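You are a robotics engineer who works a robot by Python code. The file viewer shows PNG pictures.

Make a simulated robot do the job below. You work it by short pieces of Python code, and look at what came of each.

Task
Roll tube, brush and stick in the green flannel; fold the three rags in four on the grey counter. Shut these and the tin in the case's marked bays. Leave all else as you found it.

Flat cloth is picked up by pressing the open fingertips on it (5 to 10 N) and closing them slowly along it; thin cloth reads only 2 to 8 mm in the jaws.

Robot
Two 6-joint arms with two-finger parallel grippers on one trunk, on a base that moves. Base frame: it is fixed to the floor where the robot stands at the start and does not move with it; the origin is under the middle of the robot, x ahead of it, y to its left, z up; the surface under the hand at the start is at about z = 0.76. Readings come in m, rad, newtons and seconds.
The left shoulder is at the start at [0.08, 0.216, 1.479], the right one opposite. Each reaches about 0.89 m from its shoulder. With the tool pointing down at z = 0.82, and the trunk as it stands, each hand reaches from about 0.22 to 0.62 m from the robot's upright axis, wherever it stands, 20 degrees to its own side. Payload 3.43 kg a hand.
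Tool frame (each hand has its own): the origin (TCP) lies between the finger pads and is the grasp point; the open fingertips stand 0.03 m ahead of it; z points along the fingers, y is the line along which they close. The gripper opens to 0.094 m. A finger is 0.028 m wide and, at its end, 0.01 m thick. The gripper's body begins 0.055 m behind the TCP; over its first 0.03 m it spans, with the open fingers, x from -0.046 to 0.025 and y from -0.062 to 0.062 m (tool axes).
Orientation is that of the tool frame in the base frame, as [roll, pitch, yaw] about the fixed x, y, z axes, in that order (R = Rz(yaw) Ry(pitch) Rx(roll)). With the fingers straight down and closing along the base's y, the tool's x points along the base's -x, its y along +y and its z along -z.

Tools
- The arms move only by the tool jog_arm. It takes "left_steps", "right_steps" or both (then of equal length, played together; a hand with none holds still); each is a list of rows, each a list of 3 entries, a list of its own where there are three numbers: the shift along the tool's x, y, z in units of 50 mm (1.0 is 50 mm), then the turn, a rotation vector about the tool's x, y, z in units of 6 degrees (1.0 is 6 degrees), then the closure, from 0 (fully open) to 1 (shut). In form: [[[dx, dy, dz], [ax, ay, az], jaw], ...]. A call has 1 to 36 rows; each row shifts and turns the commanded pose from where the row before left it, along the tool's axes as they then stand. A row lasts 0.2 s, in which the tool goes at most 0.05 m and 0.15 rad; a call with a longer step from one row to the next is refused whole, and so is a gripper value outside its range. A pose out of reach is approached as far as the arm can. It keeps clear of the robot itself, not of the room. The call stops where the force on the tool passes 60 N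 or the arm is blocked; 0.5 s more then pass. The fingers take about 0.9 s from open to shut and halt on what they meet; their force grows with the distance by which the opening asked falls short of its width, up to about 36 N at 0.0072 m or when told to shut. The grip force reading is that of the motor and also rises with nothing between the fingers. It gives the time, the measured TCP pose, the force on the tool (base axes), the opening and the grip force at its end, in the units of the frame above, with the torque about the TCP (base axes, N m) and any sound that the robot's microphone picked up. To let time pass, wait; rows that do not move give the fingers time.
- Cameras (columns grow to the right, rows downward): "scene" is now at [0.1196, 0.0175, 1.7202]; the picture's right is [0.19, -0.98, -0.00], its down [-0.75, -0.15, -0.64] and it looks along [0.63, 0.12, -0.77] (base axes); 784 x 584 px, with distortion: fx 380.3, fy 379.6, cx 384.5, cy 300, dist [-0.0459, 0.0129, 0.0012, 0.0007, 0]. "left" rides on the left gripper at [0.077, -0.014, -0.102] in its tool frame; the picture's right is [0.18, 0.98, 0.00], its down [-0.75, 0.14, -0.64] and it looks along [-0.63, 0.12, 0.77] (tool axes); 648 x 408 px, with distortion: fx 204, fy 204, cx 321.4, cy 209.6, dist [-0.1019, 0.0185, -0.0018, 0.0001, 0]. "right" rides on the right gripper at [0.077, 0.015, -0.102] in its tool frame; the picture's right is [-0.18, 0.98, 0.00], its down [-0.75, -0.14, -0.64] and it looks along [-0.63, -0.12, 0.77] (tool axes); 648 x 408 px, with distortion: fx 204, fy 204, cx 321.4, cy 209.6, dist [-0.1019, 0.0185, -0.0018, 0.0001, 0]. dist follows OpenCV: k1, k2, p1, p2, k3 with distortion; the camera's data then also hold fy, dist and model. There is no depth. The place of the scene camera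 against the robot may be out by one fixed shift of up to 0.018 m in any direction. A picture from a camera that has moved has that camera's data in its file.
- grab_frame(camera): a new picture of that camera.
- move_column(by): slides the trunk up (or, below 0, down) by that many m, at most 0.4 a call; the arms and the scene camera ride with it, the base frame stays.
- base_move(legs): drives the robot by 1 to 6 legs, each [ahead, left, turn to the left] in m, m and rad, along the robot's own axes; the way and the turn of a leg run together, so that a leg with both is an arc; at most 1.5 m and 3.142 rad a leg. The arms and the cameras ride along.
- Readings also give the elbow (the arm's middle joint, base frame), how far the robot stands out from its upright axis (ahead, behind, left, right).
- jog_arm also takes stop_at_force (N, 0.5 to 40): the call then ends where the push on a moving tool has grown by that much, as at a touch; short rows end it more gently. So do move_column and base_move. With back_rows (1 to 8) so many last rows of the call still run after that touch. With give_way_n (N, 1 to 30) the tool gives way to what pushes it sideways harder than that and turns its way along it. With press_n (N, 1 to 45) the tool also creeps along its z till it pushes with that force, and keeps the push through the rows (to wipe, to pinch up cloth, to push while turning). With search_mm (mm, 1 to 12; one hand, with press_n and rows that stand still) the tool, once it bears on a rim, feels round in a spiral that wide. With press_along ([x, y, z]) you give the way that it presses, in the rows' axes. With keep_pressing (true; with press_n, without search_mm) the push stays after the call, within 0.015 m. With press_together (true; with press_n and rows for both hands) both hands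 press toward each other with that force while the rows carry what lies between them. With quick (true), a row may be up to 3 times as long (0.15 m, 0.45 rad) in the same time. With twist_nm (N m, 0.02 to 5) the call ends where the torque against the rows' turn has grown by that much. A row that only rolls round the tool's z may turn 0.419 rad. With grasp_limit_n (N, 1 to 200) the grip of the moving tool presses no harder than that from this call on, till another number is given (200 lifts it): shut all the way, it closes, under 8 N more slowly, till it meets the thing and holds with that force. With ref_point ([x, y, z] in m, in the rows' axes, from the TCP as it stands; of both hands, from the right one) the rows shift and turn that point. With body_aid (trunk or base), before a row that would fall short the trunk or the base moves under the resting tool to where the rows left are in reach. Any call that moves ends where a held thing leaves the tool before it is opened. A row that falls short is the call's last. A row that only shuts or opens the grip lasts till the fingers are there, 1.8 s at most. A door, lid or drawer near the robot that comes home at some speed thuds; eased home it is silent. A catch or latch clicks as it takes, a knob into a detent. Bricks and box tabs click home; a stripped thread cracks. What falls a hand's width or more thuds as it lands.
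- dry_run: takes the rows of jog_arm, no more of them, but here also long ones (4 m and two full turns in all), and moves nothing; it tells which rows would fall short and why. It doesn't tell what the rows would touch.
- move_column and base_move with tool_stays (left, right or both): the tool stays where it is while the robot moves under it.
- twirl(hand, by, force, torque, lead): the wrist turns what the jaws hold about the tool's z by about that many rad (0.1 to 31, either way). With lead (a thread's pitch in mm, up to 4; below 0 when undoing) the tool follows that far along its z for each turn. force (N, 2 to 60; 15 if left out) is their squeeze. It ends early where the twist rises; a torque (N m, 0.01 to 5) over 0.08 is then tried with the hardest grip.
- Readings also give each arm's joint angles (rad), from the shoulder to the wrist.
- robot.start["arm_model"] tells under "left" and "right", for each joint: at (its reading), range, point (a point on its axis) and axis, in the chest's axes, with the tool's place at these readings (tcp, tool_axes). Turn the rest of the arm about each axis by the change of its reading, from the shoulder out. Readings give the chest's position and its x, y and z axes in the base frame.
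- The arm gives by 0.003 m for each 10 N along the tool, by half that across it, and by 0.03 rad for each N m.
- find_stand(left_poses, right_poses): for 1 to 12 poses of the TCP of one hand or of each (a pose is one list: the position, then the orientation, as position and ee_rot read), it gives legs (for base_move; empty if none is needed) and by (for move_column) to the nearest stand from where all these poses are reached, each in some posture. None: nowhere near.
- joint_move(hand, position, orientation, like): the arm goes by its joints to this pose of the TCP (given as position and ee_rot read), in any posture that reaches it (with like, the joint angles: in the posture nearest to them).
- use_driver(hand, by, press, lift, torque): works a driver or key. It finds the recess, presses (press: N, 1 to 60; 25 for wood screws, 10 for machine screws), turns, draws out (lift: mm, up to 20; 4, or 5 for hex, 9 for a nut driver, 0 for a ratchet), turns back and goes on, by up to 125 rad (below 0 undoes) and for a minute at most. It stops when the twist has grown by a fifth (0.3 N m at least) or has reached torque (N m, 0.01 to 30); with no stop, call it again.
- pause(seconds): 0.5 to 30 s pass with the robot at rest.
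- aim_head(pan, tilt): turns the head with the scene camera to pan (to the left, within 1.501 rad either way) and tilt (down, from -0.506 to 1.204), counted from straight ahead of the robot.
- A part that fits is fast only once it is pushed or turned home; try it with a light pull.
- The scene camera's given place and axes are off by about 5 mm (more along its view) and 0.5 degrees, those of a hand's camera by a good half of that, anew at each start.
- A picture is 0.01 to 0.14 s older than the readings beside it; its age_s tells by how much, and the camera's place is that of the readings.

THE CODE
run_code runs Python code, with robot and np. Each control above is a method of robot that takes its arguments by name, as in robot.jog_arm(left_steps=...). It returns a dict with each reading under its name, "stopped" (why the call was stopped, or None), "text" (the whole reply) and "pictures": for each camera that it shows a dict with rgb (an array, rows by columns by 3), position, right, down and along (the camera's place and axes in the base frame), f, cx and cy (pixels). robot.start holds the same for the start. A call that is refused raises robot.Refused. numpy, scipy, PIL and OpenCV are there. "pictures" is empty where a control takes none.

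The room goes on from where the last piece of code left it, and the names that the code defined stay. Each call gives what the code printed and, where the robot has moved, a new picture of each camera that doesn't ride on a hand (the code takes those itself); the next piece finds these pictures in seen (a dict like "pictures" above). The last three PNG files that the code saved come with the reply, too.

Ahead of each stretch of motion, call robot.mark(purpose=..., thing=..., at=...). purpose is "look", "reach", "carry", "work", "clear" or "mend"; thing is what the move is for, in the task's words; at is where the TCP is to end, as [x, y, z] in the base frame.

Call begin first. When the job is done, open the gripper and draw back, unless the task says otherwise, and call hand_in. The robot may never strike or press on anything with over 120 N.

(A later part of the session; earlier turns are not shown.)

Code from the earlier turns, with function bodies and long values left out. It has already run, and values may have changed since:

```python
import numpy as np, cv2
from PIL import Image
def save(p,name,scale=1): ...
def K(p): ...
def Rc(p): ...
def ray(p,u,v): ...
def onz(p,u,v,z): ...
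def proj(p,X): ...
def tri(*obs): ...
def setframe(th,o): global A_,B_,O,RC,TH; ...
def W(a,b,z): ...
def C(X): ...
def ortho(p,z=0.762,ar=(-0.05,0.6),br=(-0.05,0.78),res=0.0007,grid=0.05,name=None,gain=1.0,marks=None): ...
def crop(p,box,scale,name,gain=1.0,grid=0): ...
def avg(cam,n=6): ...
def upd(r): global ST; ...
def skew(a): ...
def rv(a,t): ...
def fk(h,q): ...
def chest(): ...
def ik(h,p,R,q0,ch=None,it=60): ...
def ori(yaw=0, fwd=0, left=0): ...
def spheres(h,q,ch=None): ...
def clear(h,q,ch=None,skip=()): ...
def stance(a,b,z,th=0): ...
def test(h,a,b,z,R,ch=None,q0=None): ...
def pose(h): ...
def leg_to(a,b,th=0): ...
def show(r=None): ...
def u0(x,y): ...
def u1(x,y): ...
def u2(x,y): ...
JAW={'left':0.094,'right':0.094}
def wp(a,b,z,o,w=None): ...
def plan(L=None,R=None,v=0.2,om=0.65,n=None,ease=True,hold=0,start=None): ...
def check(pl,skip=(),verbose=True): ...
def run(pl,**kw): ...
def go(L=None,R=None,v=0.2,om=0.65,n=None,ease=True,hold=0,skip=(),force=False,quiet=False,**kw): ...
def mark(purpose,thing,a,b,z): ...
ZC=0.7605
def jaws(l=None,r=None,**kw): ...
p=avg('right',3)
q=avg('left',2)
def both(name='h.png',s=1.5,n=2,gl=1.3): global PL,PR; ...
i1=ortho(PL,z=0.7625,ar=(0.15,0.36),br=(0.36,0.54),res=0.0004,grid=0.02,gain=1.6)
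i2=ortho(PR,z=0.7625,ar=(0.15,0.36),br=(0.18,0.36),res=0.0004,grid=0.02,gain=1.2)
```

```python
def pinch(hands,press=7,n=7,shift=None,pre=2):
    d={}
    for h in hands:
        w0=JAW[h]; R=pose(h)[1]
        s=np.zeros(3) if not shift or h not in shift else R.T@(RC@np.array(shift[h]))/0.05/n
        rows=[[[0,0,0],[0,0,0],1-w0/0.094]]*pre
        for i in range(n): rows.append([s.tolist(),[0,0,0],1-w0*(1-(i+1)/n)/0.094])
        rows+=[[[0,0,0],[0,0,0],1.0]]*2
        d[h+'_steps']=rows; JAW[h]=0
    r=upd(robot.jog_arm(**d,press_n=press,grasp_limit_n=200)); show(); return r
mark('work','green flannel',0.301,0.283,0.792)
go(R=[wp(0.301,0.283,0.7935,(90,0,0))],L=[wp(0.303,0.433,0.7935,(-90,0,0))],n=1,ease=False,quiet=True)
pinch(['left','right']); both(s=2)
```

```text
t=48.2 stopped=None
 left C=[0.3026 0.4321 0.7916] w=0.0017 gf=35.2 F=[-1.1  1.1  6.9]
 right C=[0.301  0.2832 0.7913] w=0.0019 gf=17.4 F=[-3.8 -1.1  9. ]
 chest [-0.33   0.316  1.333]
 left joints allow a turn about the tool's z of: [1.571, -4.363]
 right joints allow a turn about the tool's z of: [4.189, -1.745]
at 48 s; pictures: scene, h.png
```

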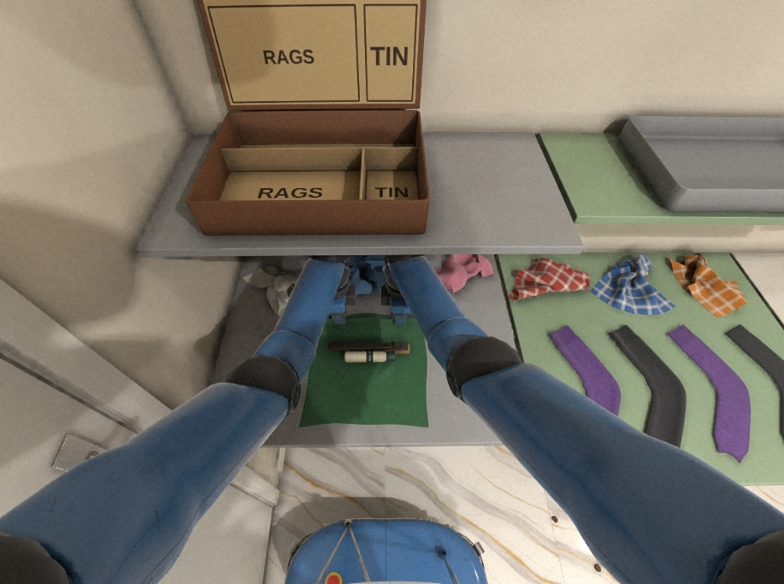

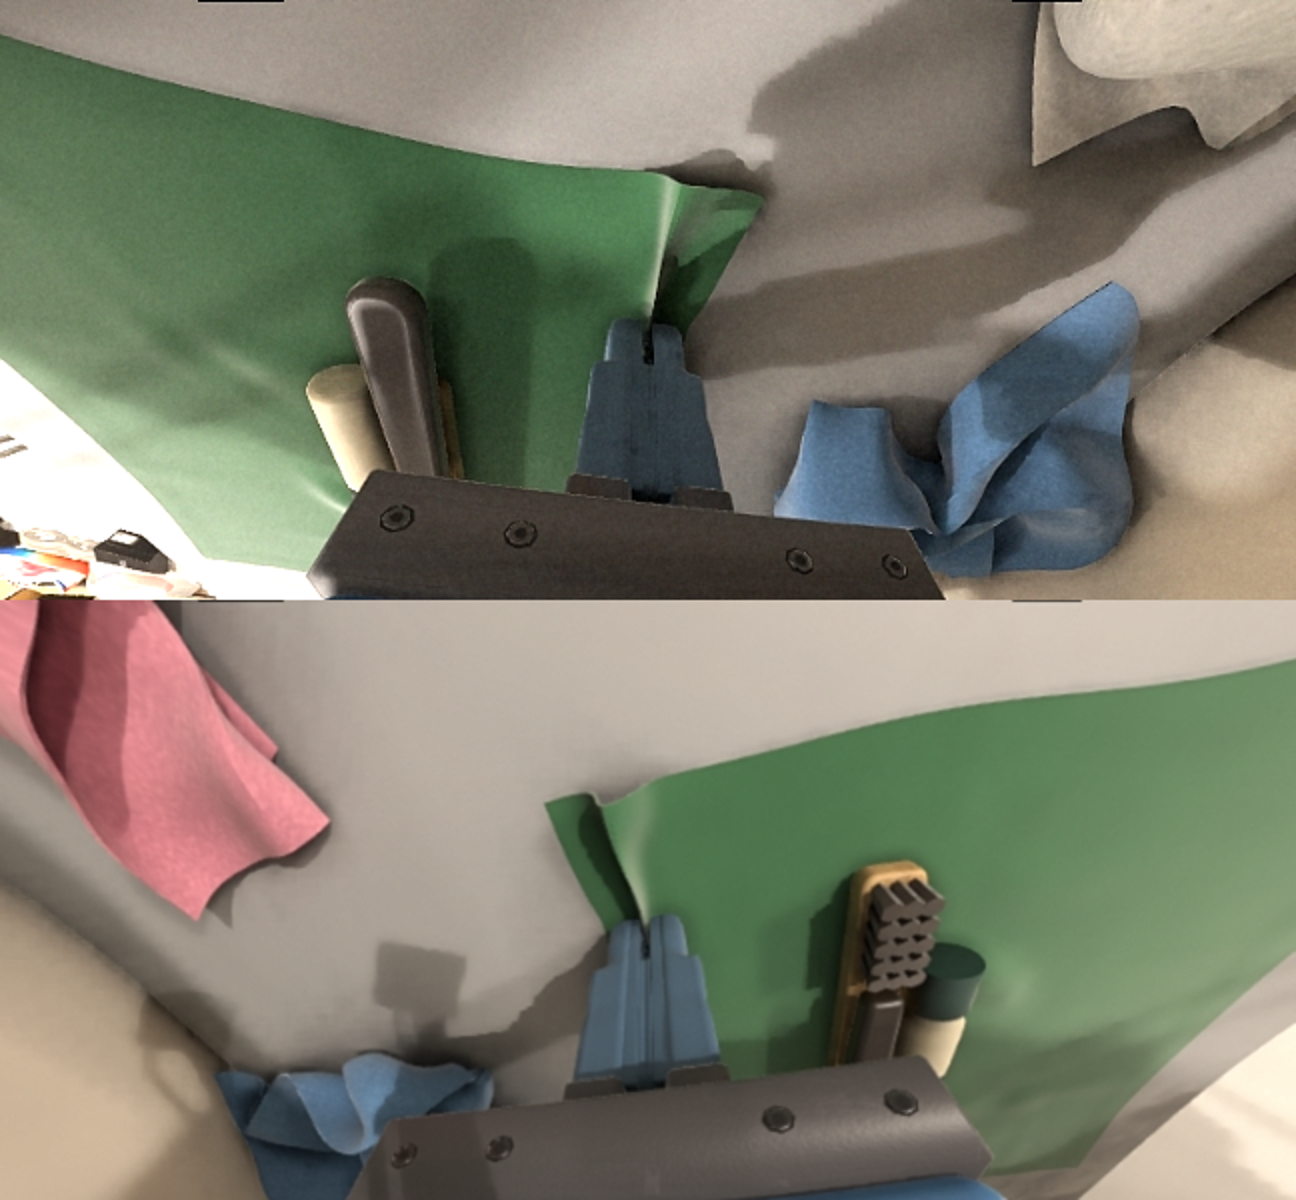

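```python
def tp(a,b,h,o,w=None):
    R=ori(*o) if not isinstance(o,np.ndarray) else o
    return (W(a,b,ZC+h)-0.03*R[:,2],R,w)
def tip(h):
    p,R=pose(h); return (C(p+0.03*R[:,2])-[0,0,ZC]).round(4)
def two(pts,bl,br,w=None):
    return dict(L=[tp(a,bl,h,(-90,t,0),w) for a,h,t in pts],R=[tp(a,br,h,(90,t,0),w) for a,h,t in pts])
mark('work','green flannel',0.167,0.283,0.817)
go(**two([(0.292,0.024,5),(0.268,0.048,16),(0.236,0.056,29),(0.206,0.046,41),(0.188,0.034,48)],0.432,0.283),v=0.08,om=0.45)
both(s=2); print(tip('left'),tip('right'))
```

```text
left rows 12 ikerr 0.0000@2 clear (0.026, 'fore-shelf', 4) dq 0.17 qend [-0.37 -0.2   1.83 -0.36 -0.85 -1.08]
right rows 12 ikerr 0.0001@2 clear (0.026, 'fore-shelf', 4) dq 0.19 qend [-0.6  -0.1   1.73 -0.54 -0.97 -0.81]
arm-arm (0.053, 'body', 'body', 1)
t=51.1 stopped=None
 left C=[0.1667 0.432  0.8114] w=0.0017 gf=36.0 F=[-0.1 -0.4  2.5]
 right C=[0.1655 0.2824 0.8094] w=0.0019 gf=17.6 F=[-0.9 -0.3 -2.5]
 chest [-0.327  0.316  1.333]
 left joints allow a turn about the tool's z of: [1.92, -4.014]
 right joints allow a turn about the tool's z of: [3.665, -2.094]
[0.1888 0.432  0.0306] [0.1877 0.2826 0.0287]
at 51 s; pictures: scene, h.png
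```

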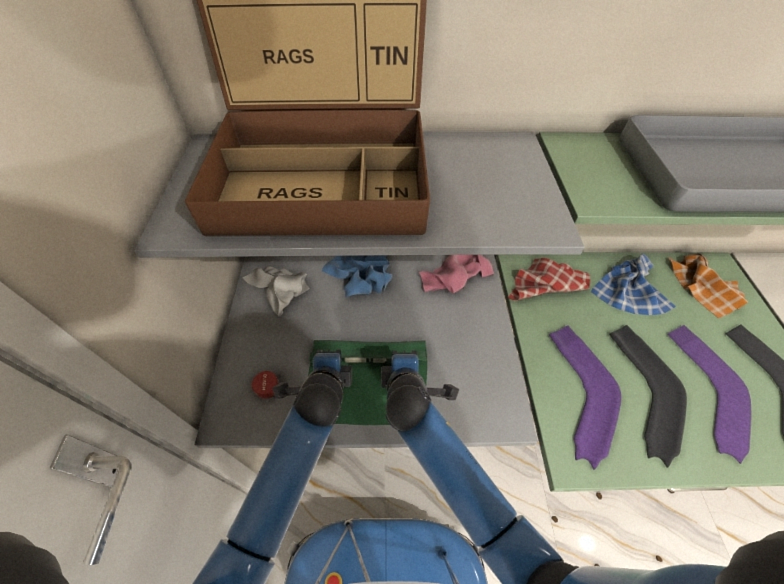

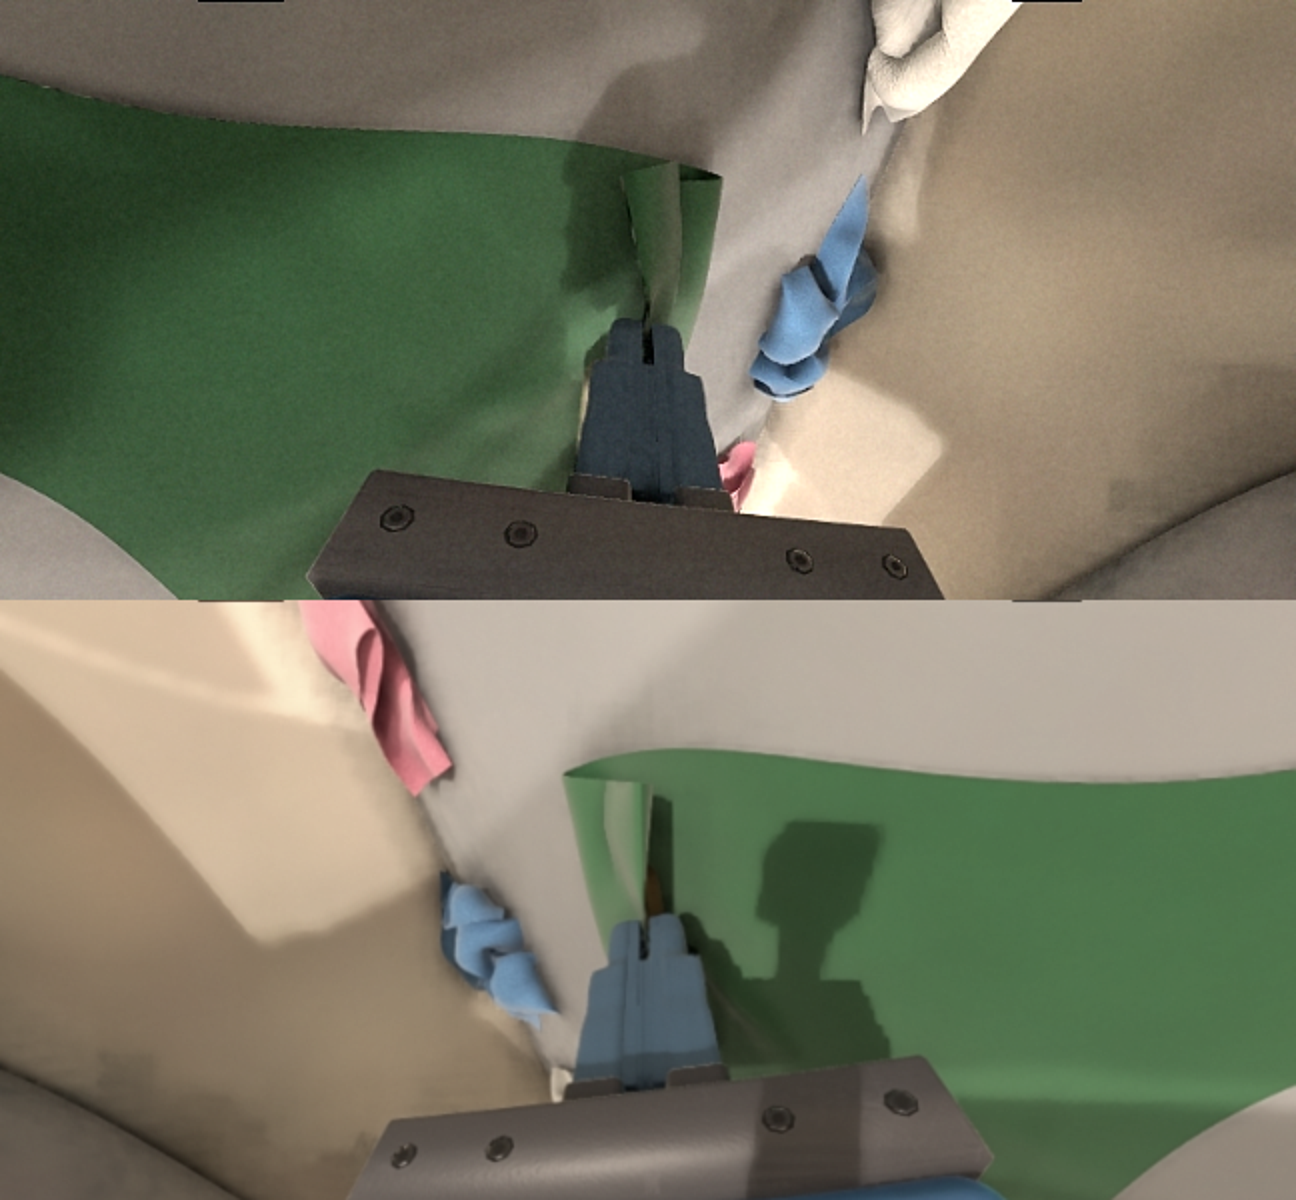

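```python
q=avg('scene',4);crop(q,(290,320,450,435),8,'c1.png',1.6,10)
a=crop(PL,(250,50,410,210),4,None,2.0);b=crop(PR,(250,50,410,210),4,None,1.2);Image.fromarray(np.hstack([a,b])).save('c2.png')
```

```text
at 54 s; pictures: c1.png, c2.png
```

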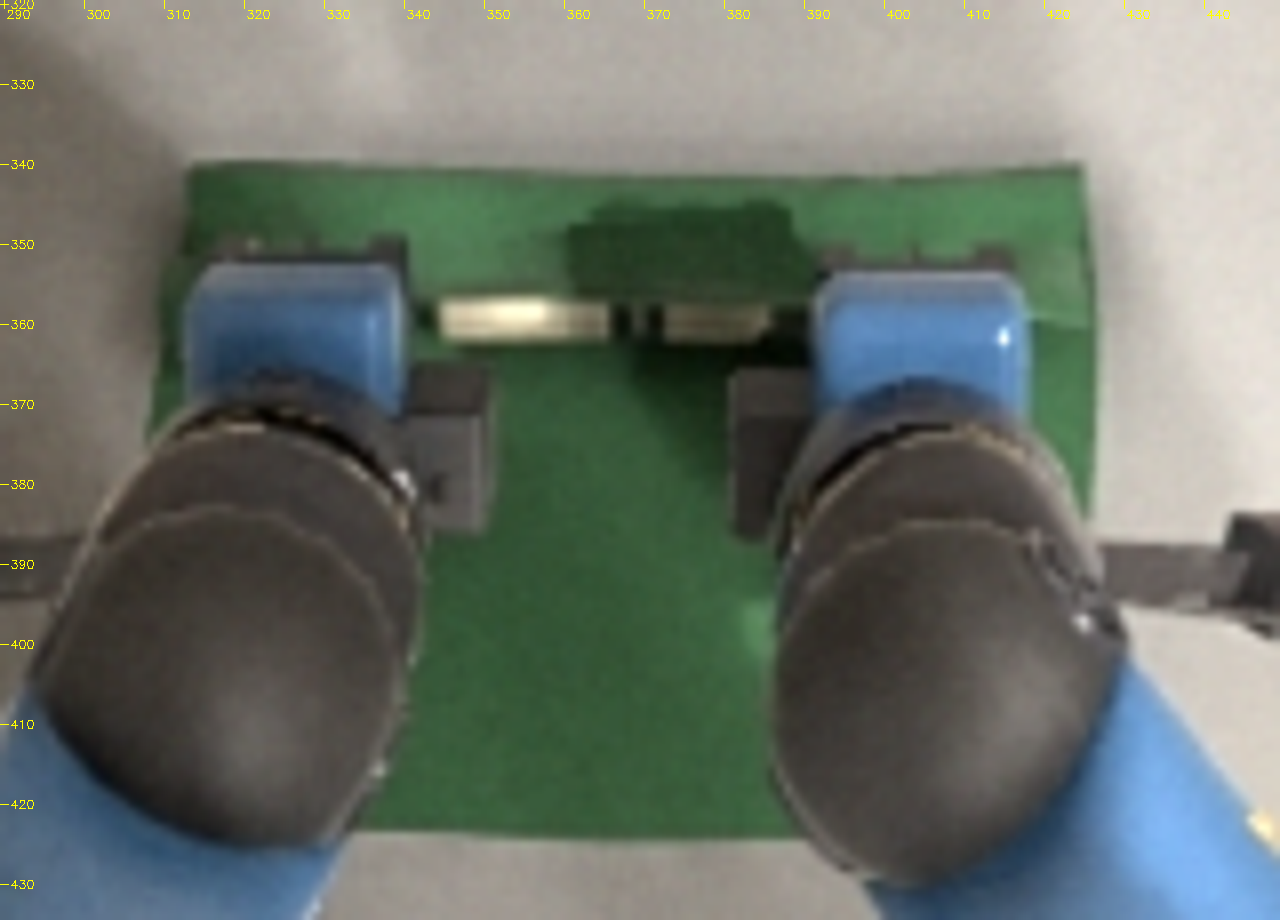

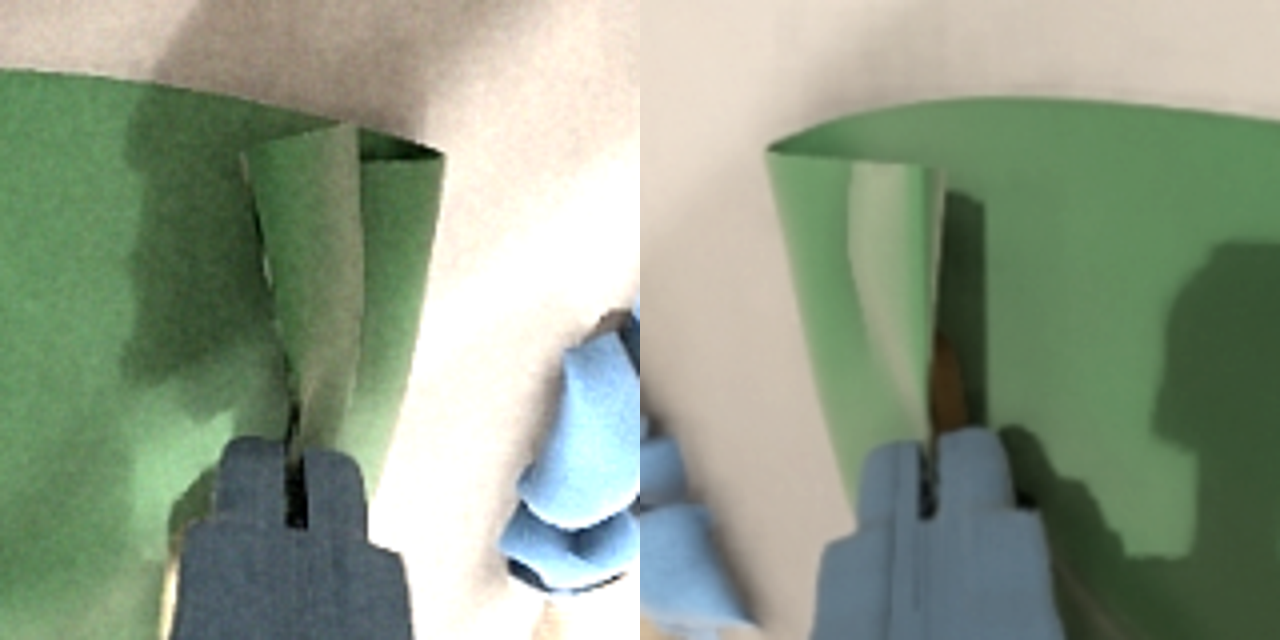

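```python
mark('work','green flannel',0.157,0.283,0.804)
go(**two([(0.180,0.025,52)],0.432,0.283),n=2,ease=False,quiet=True)
jaws(l=0.018,r=0.018); show()
both(s=2);q=avg('scene',4);crop(q,(290,320,450,435),8,'c1.png',1.6,10)
a=crop(PL,(250,50,410,210),4,None,2.0);b=crop(PR,(250,50,410,210),4,None,1.2);Image.fromarray(np.hstack([a,b])).save('c2.png')
```

```text
t=55.6 stopped=None
 left C=[0.1568 0.4326 0.8039] w=0.0177 gf=0.1 F=[-1.5  0.8  3.3]
 right C=[0.1559 0.2828 0.8039] w=0.0179 gf=0.0 F=[-1.3 -0.8 -4.3]
 chest [-0.327  0.316  1.333]
 left joints allow a turn about the tool's z of: [1.92, -3.84]
 right joints allow a turn about the tool's z of: [3.665, -2.269]
at 56 s; pictures: scene, h.png, c1.png, c2.png
```

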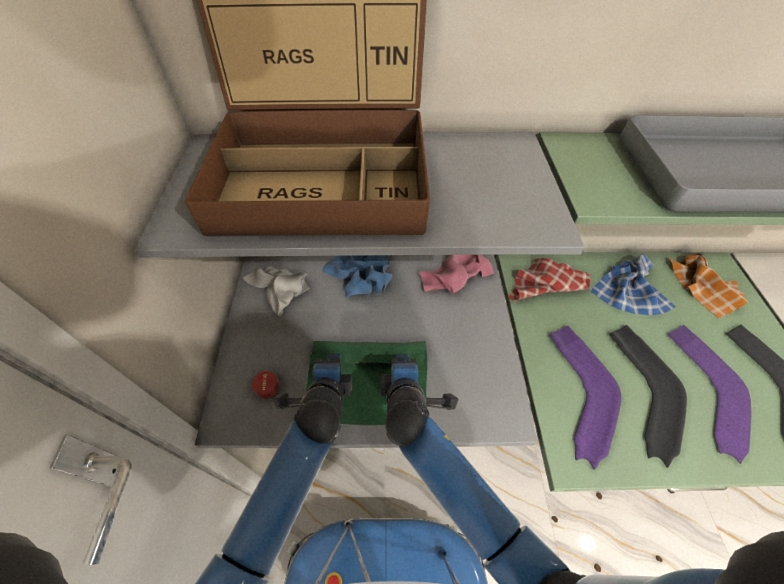

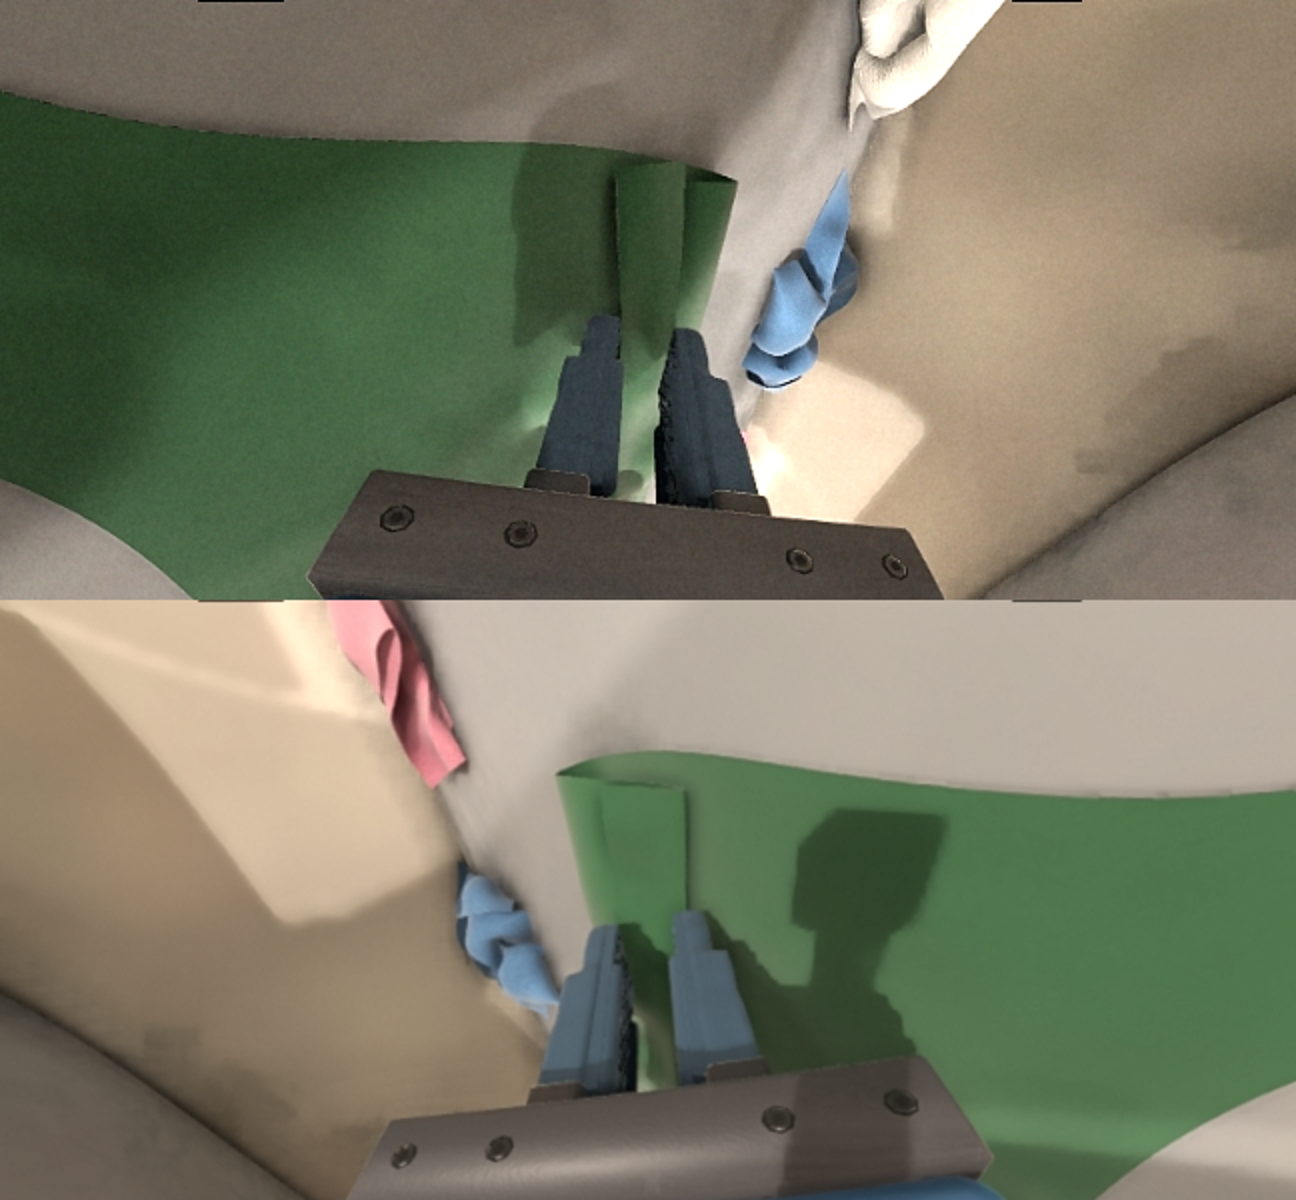

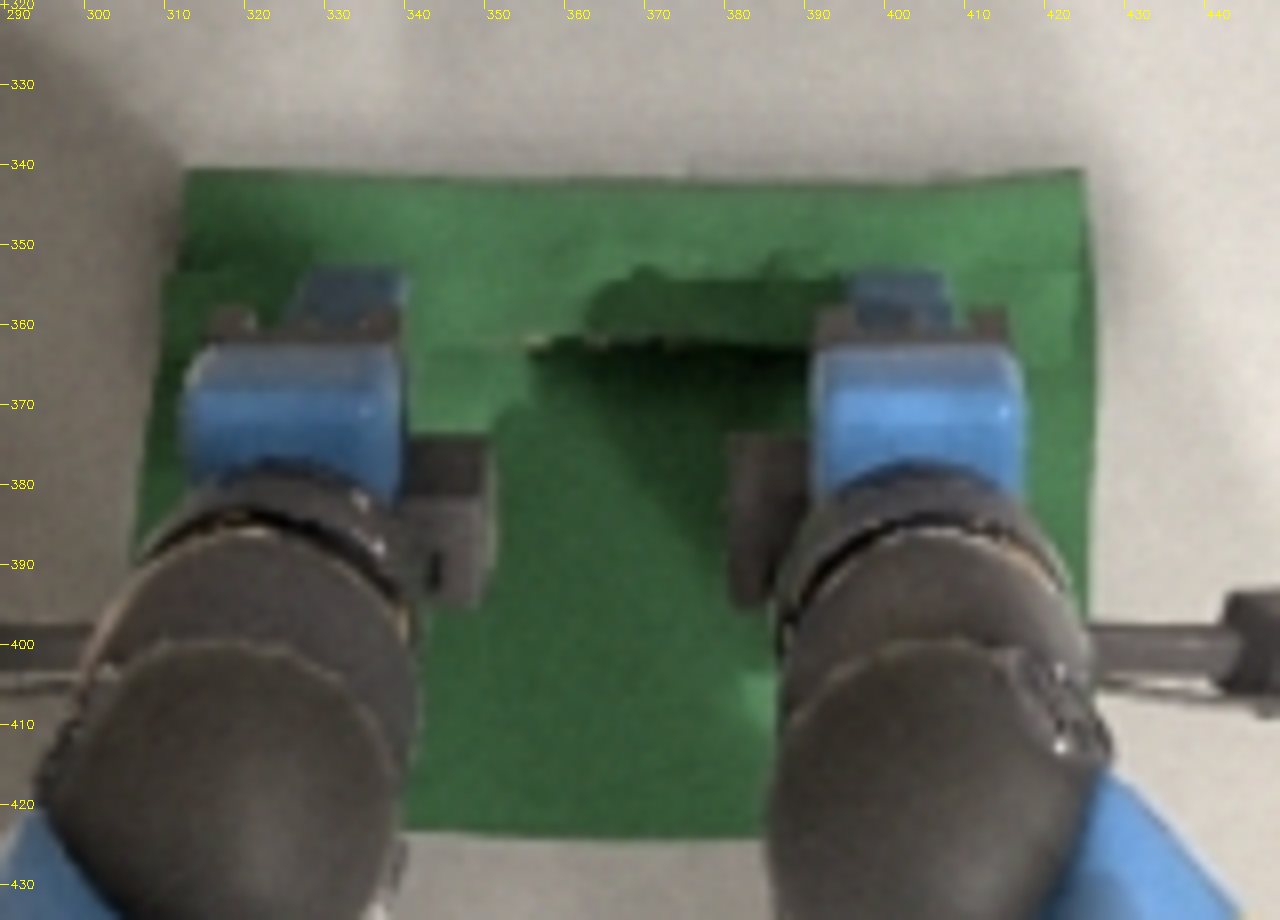

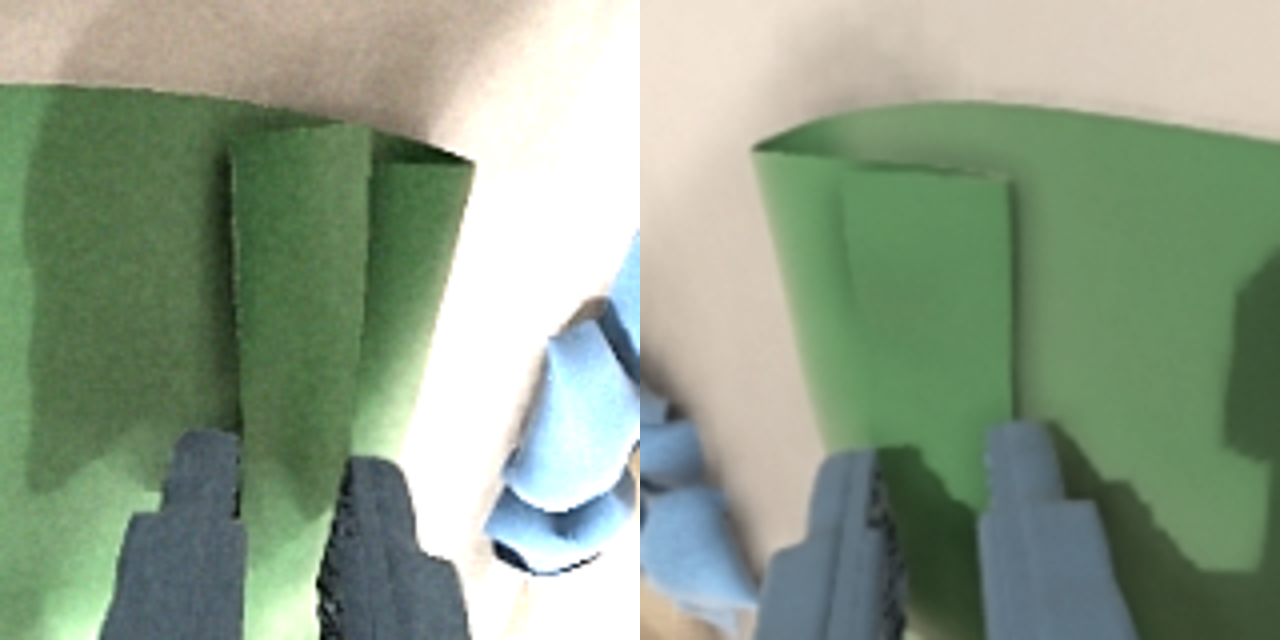

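```python
mark('reach','green flannel',0.058,0.283,0.803)
go(**two([(0.165,0.022,50),(0.14,0.024,42),(0.09,0.03,16),(0.06,0.014,0)],0.433,0.283,0.028),v=0.12,om=0.6)
both(s=2);q=avg('scene',4);crop(q,(290,320,450,435),8,'c1.png',1.6,10)
i1=ortho(PL,z=0.7618,ar=(0.0,0.28),br=(0.36,0.54),res=0.0004,grid=0.02,gain=1.6);i2=ortho(PR,z=0.7618,ar=(0.0,0.28),br=(0.18,0.36),res=0.0004,grid=0.02,gain=1.2)
Image.fromarray(np.hstack([i1,i2])).save('o1.png')
```

```text
left rows 9 ikerr 0.0001@2 clear (0.033, 'body-counter', 0) dq 0.17 qend [-0.31 -0.08  1.9  -0.   -1.81 -1.26]
right rows 9 ikerr 0.0000@2 clear (0.033, 'body-counter', 0) dq 0.14 qend [-0.53  0.01  1.8   0.   -1.81 -1.04]
arm-arm (0.054, 'body', 'body', 0)
t=58.4 stopped=None
 left C=[0.0599 0.4331 0.8051] w=0.0277 gf=0.0 F=[-0.2  0.6  3.1]
 right C=[0.0608 0.2829 0.8049] w=0.0279 gf=0.1 F=[-0.4 -0.1 -1.6]
 chest [-0.327  0.317  1.333]
 left joints allow a turn about the tool's z of: [1.745, -4.189]
 right joints allow a turn about the tool's z of: [4.014, -1.92]
at 58 s; pictures: scene, h.png, c1.png, o1.png
```

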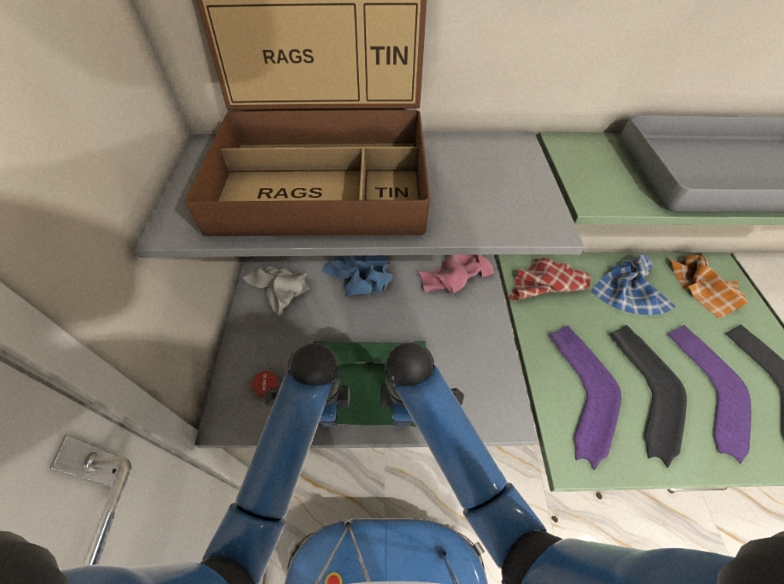

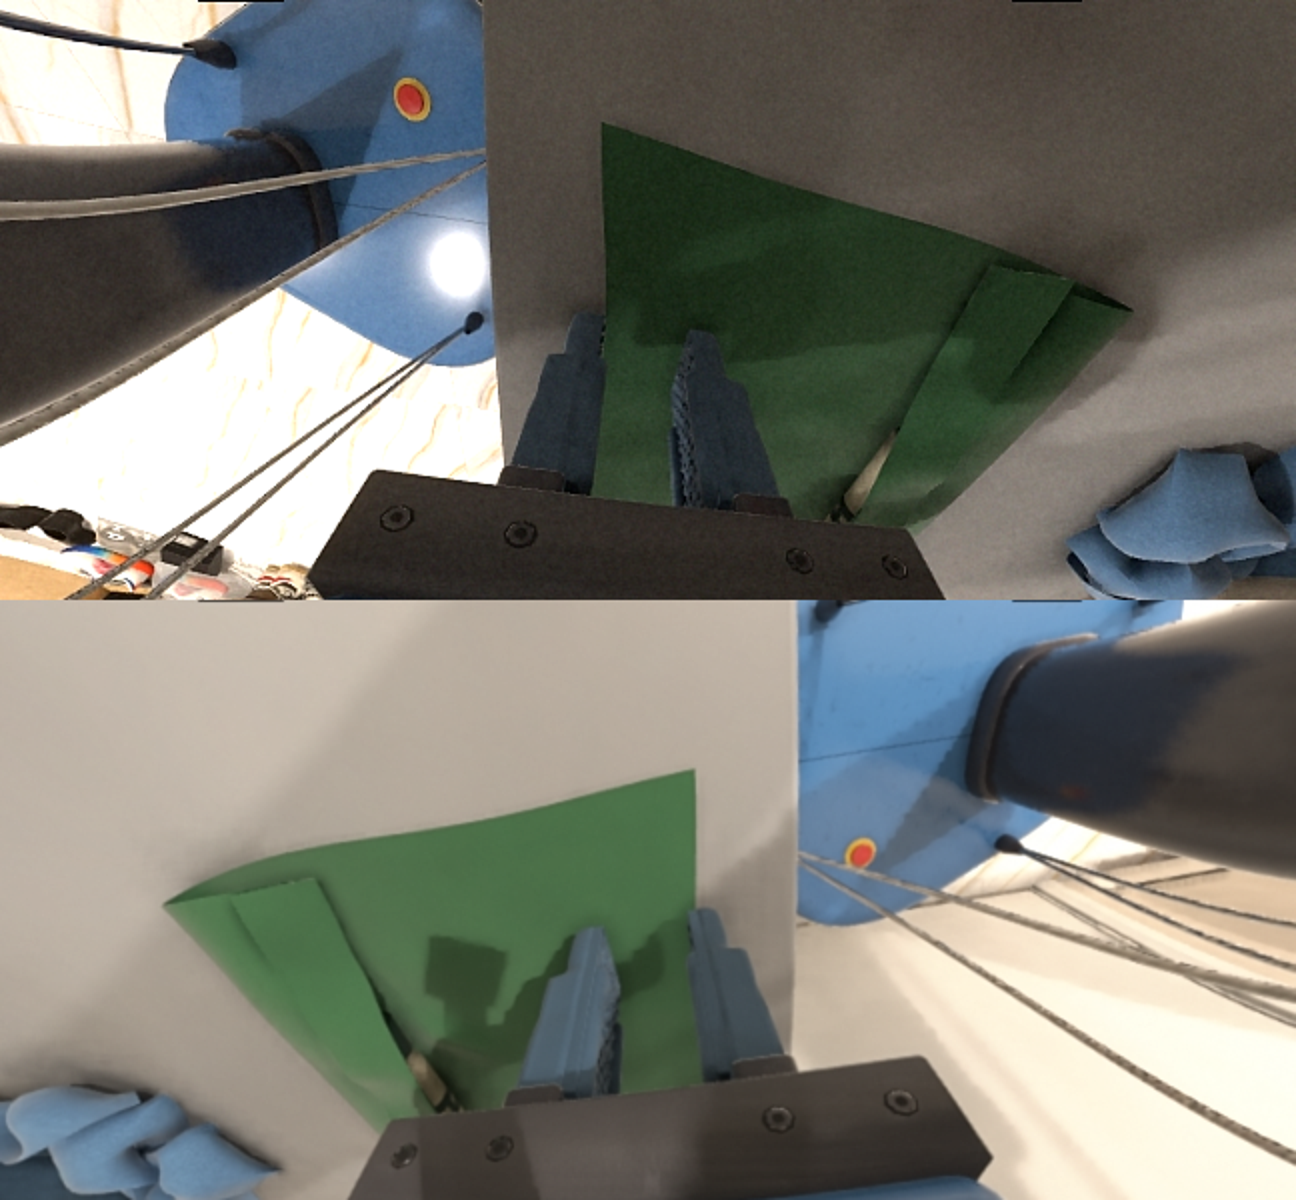

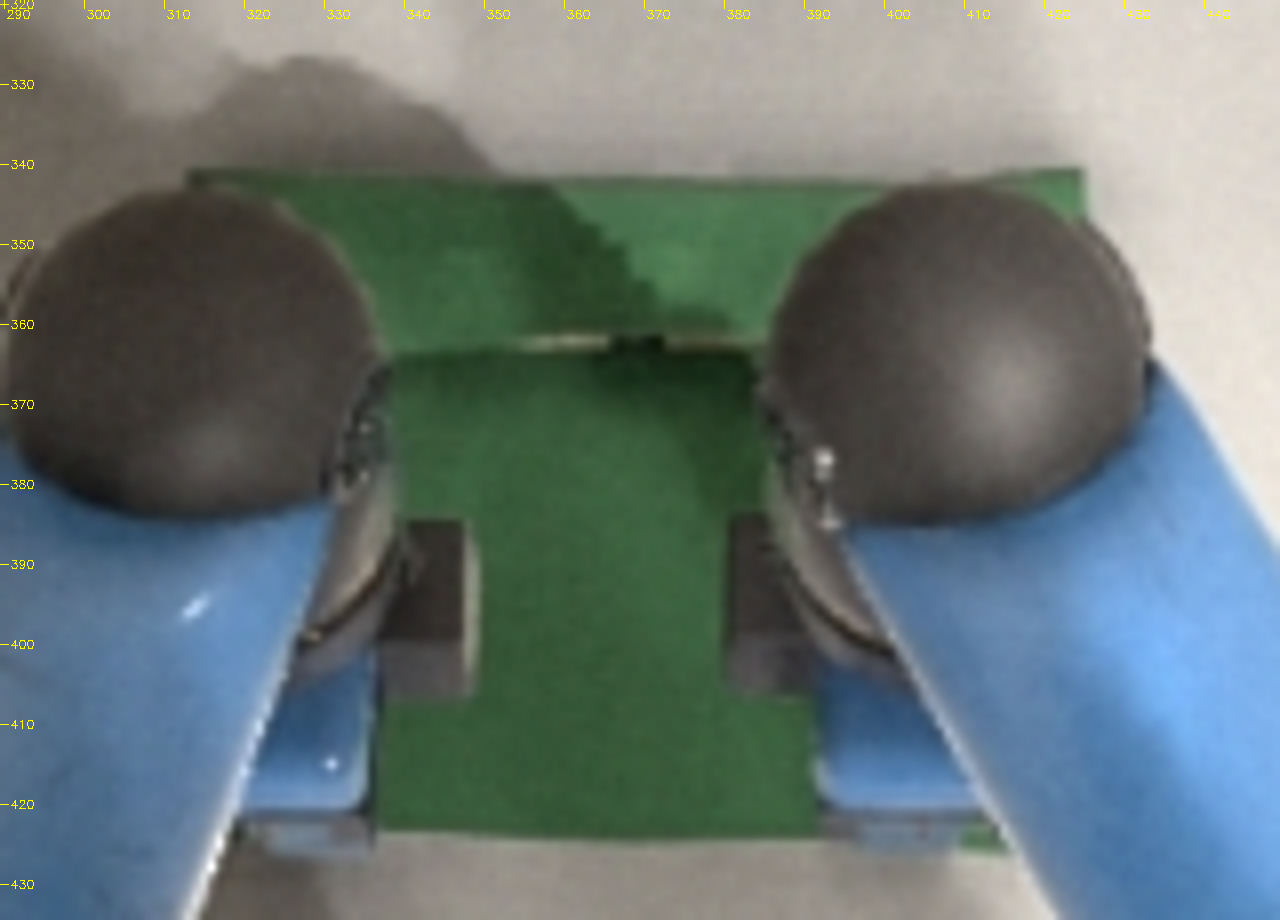

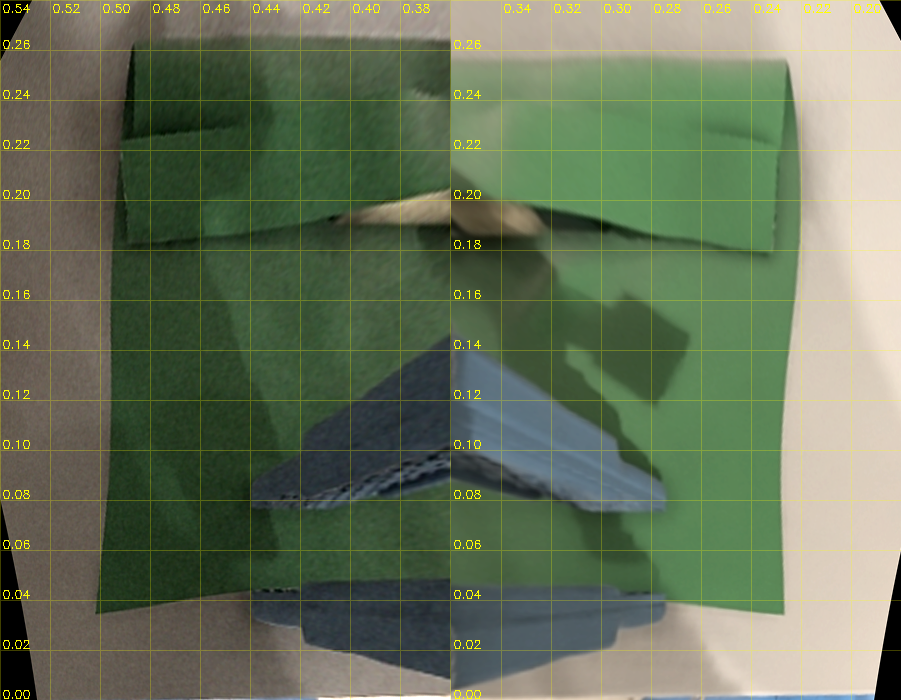

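```python
print('R free',[(C(X)-[0,0,ZC]).round(3) for X in [tri((q,425,353.3),(PR,231/2,(895-600)/2))[0]]],tri((q,425,353.3),(PR,231/2,(895-600)/2))[1])
print('R crease',[(C(X)-[0,0,ZC]).round(3) for X in [tri((q,422.5,362),(PR,316/2,(878-600)/2))[0]]])
print('R loop',[(C(X)-[0,0,ZC]).round(3) for X in [tri((q,424.8,340.3),(PR,164/2,(905-600)/2))[0]]])
print('L free',[(C(X)-[0,0,ZC]).round(3) for X in [tri((q,310.3,353.5),(PL,1075/2,280/2))[0]]],tri((q,310.3,353.5),(PL,1075/2,280/2))[1])
print('L crease',[(C(X)-[0,0,ZC]).round(3) for X in [tri((q,311,363),(PL,990/2,265/2))[0]]])
print('L loop',[(C(X)-[0,0,ZC]).round(3) for X in [tri((q,313,340.7),(PL,1133/2,310/2))[0]]])
a=crop(PL,(410,110,580,270),4,None,2.2);b=crop(PR,(70,110,240,270),4,None,1.2);Image.fromarray(np.hstack([a,b])).save('c2.png')
```

```text
R free [array([0.197, 0.225, 0.022])] [0.0015, 0.0015]
R crease [array([ 0.185,  0.231, -0.002])]
R loop [array([0.234, 0.223, 0.016])]
L free [array([0.199, 0.492, 0.019])] [0.0029, 0.0029]
L crease [array([0.182, 0.489, 0.003])]
L loop [array([0.232, 0.488, 0.02 ])]
at 58 s; pictures: c2.png
```

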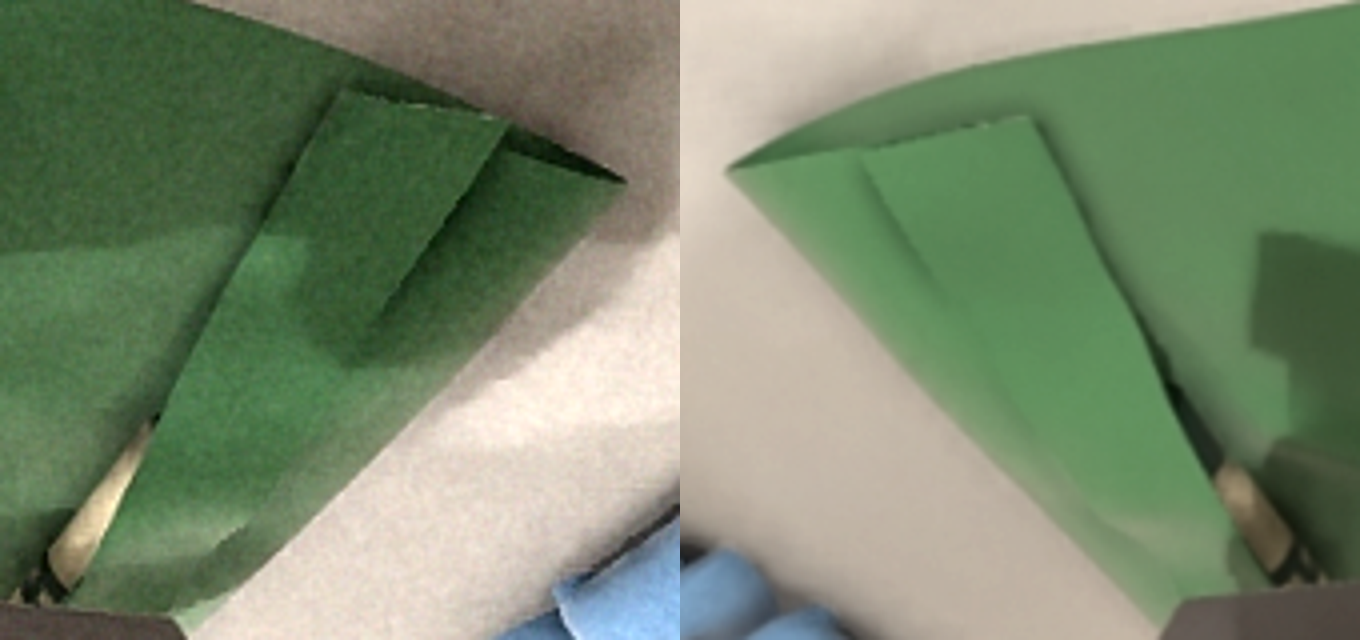

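```python
mark('work','green flannel',0.185,0.246,0.808)
go(**two([(0.13,0.04,-2),(0.188,0.04,-8),(0.193,0.018,-9)],0.474,0.245,0.04),v=0.13,om=0.6)
both(s=2)
a=crop(PL,(250,50,410,210),4,None,2.0);b=crop(PR,(250,50,410,210),4,None,1.2);Image.fromarray(np.hstack([a,b])).save('c2.png')
```

```text
left rows 8 ikerr 0.0000@5 clear (0.026, 'fore-shelf', 6) dq 0.14 qend [-0.12  0.36  1.34  0.02 -1.85 -1.45]
right rows 8 ikerr 0.0000@5 clear (0.026, 'fore-shelf', 6) dq 0.14 qend [-0.29  0.41  1.26  0.05 -1.82 -1.27]
arm-arm (0.054, 'body', 'body', 0)
t=60.4 stopped=None
 left C=[0.1973 0.4744 0.8075] w=0.0397 gf=0.0 F=[ 0.7 -0.3  2.9]
 right C=[0.1972 0.2457 0.8072] w=0.0399 gf=0.1 F=[-1.1  0.2 -1.5]
 chest [-0.327  0.316  1.333]
 left joints allow a turn about the tool's z of: [1.571, -4.363]
 right joints allow a turn about the tool's z of: [4.189, -1.745]
at 60 s; pictures: scene, h.png, c2.png
```

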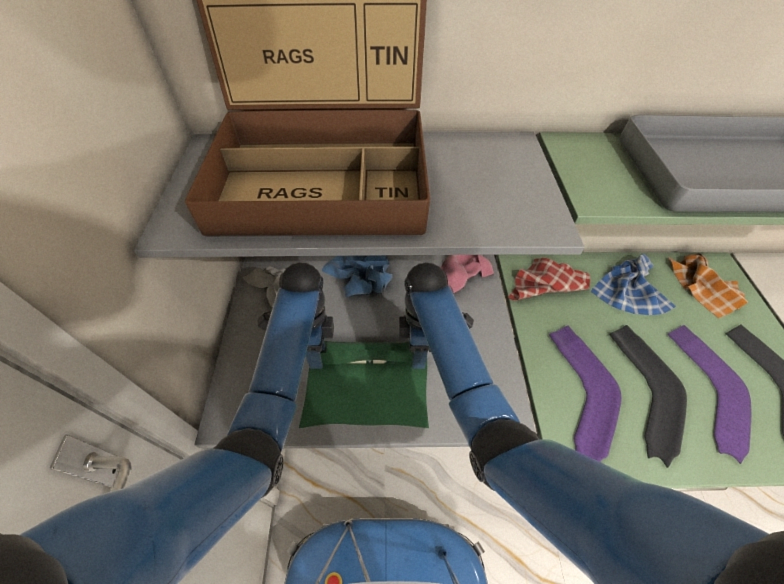

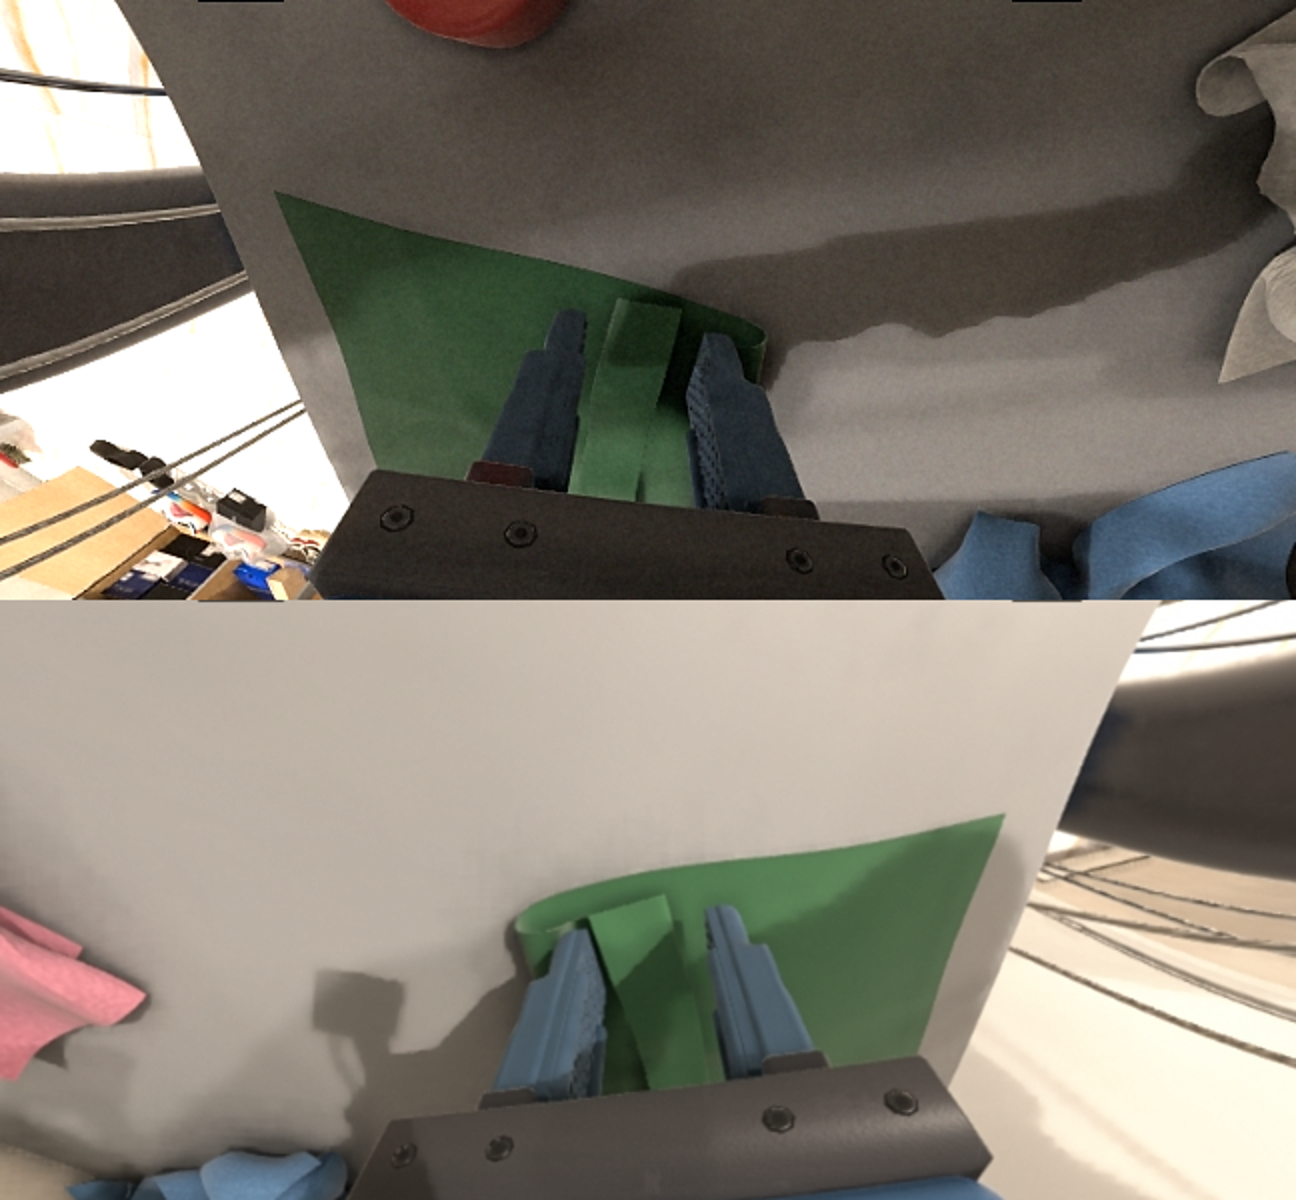

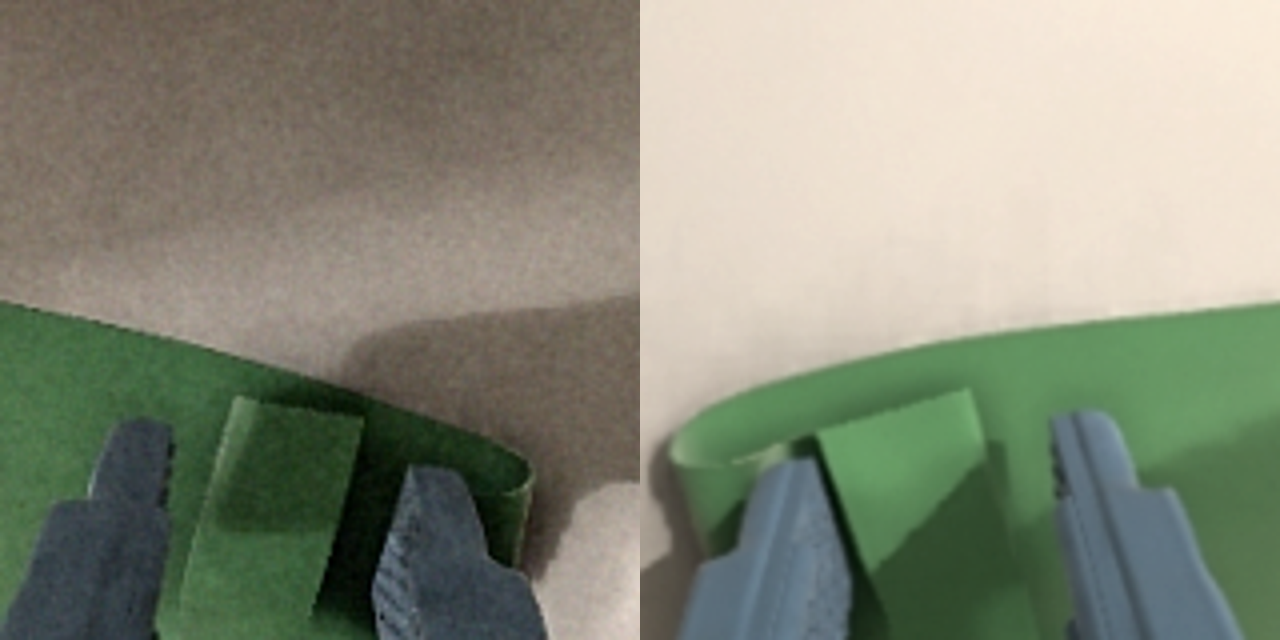

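```python
go(**two([(0.183,0.0145,-9),(0.168,0.015,-9)],0.473,0.246,0.04),v=0.04,om=0.6,quiet=True)
both(s=2)
a=crop(PL,(250,80,410,240),4,None,2.0);b=crop(PR,(250,80,410,240),4,None,1.2);Image.fromarray(np.hstack([a,b])).save('c2.png')
q=avg('scene',3);crop(q,(290,320,450,435),8,'c1.png',1.6,10)
```

```text
at 62 s; pictures: scene, h.png, c2.png, c1.png
```

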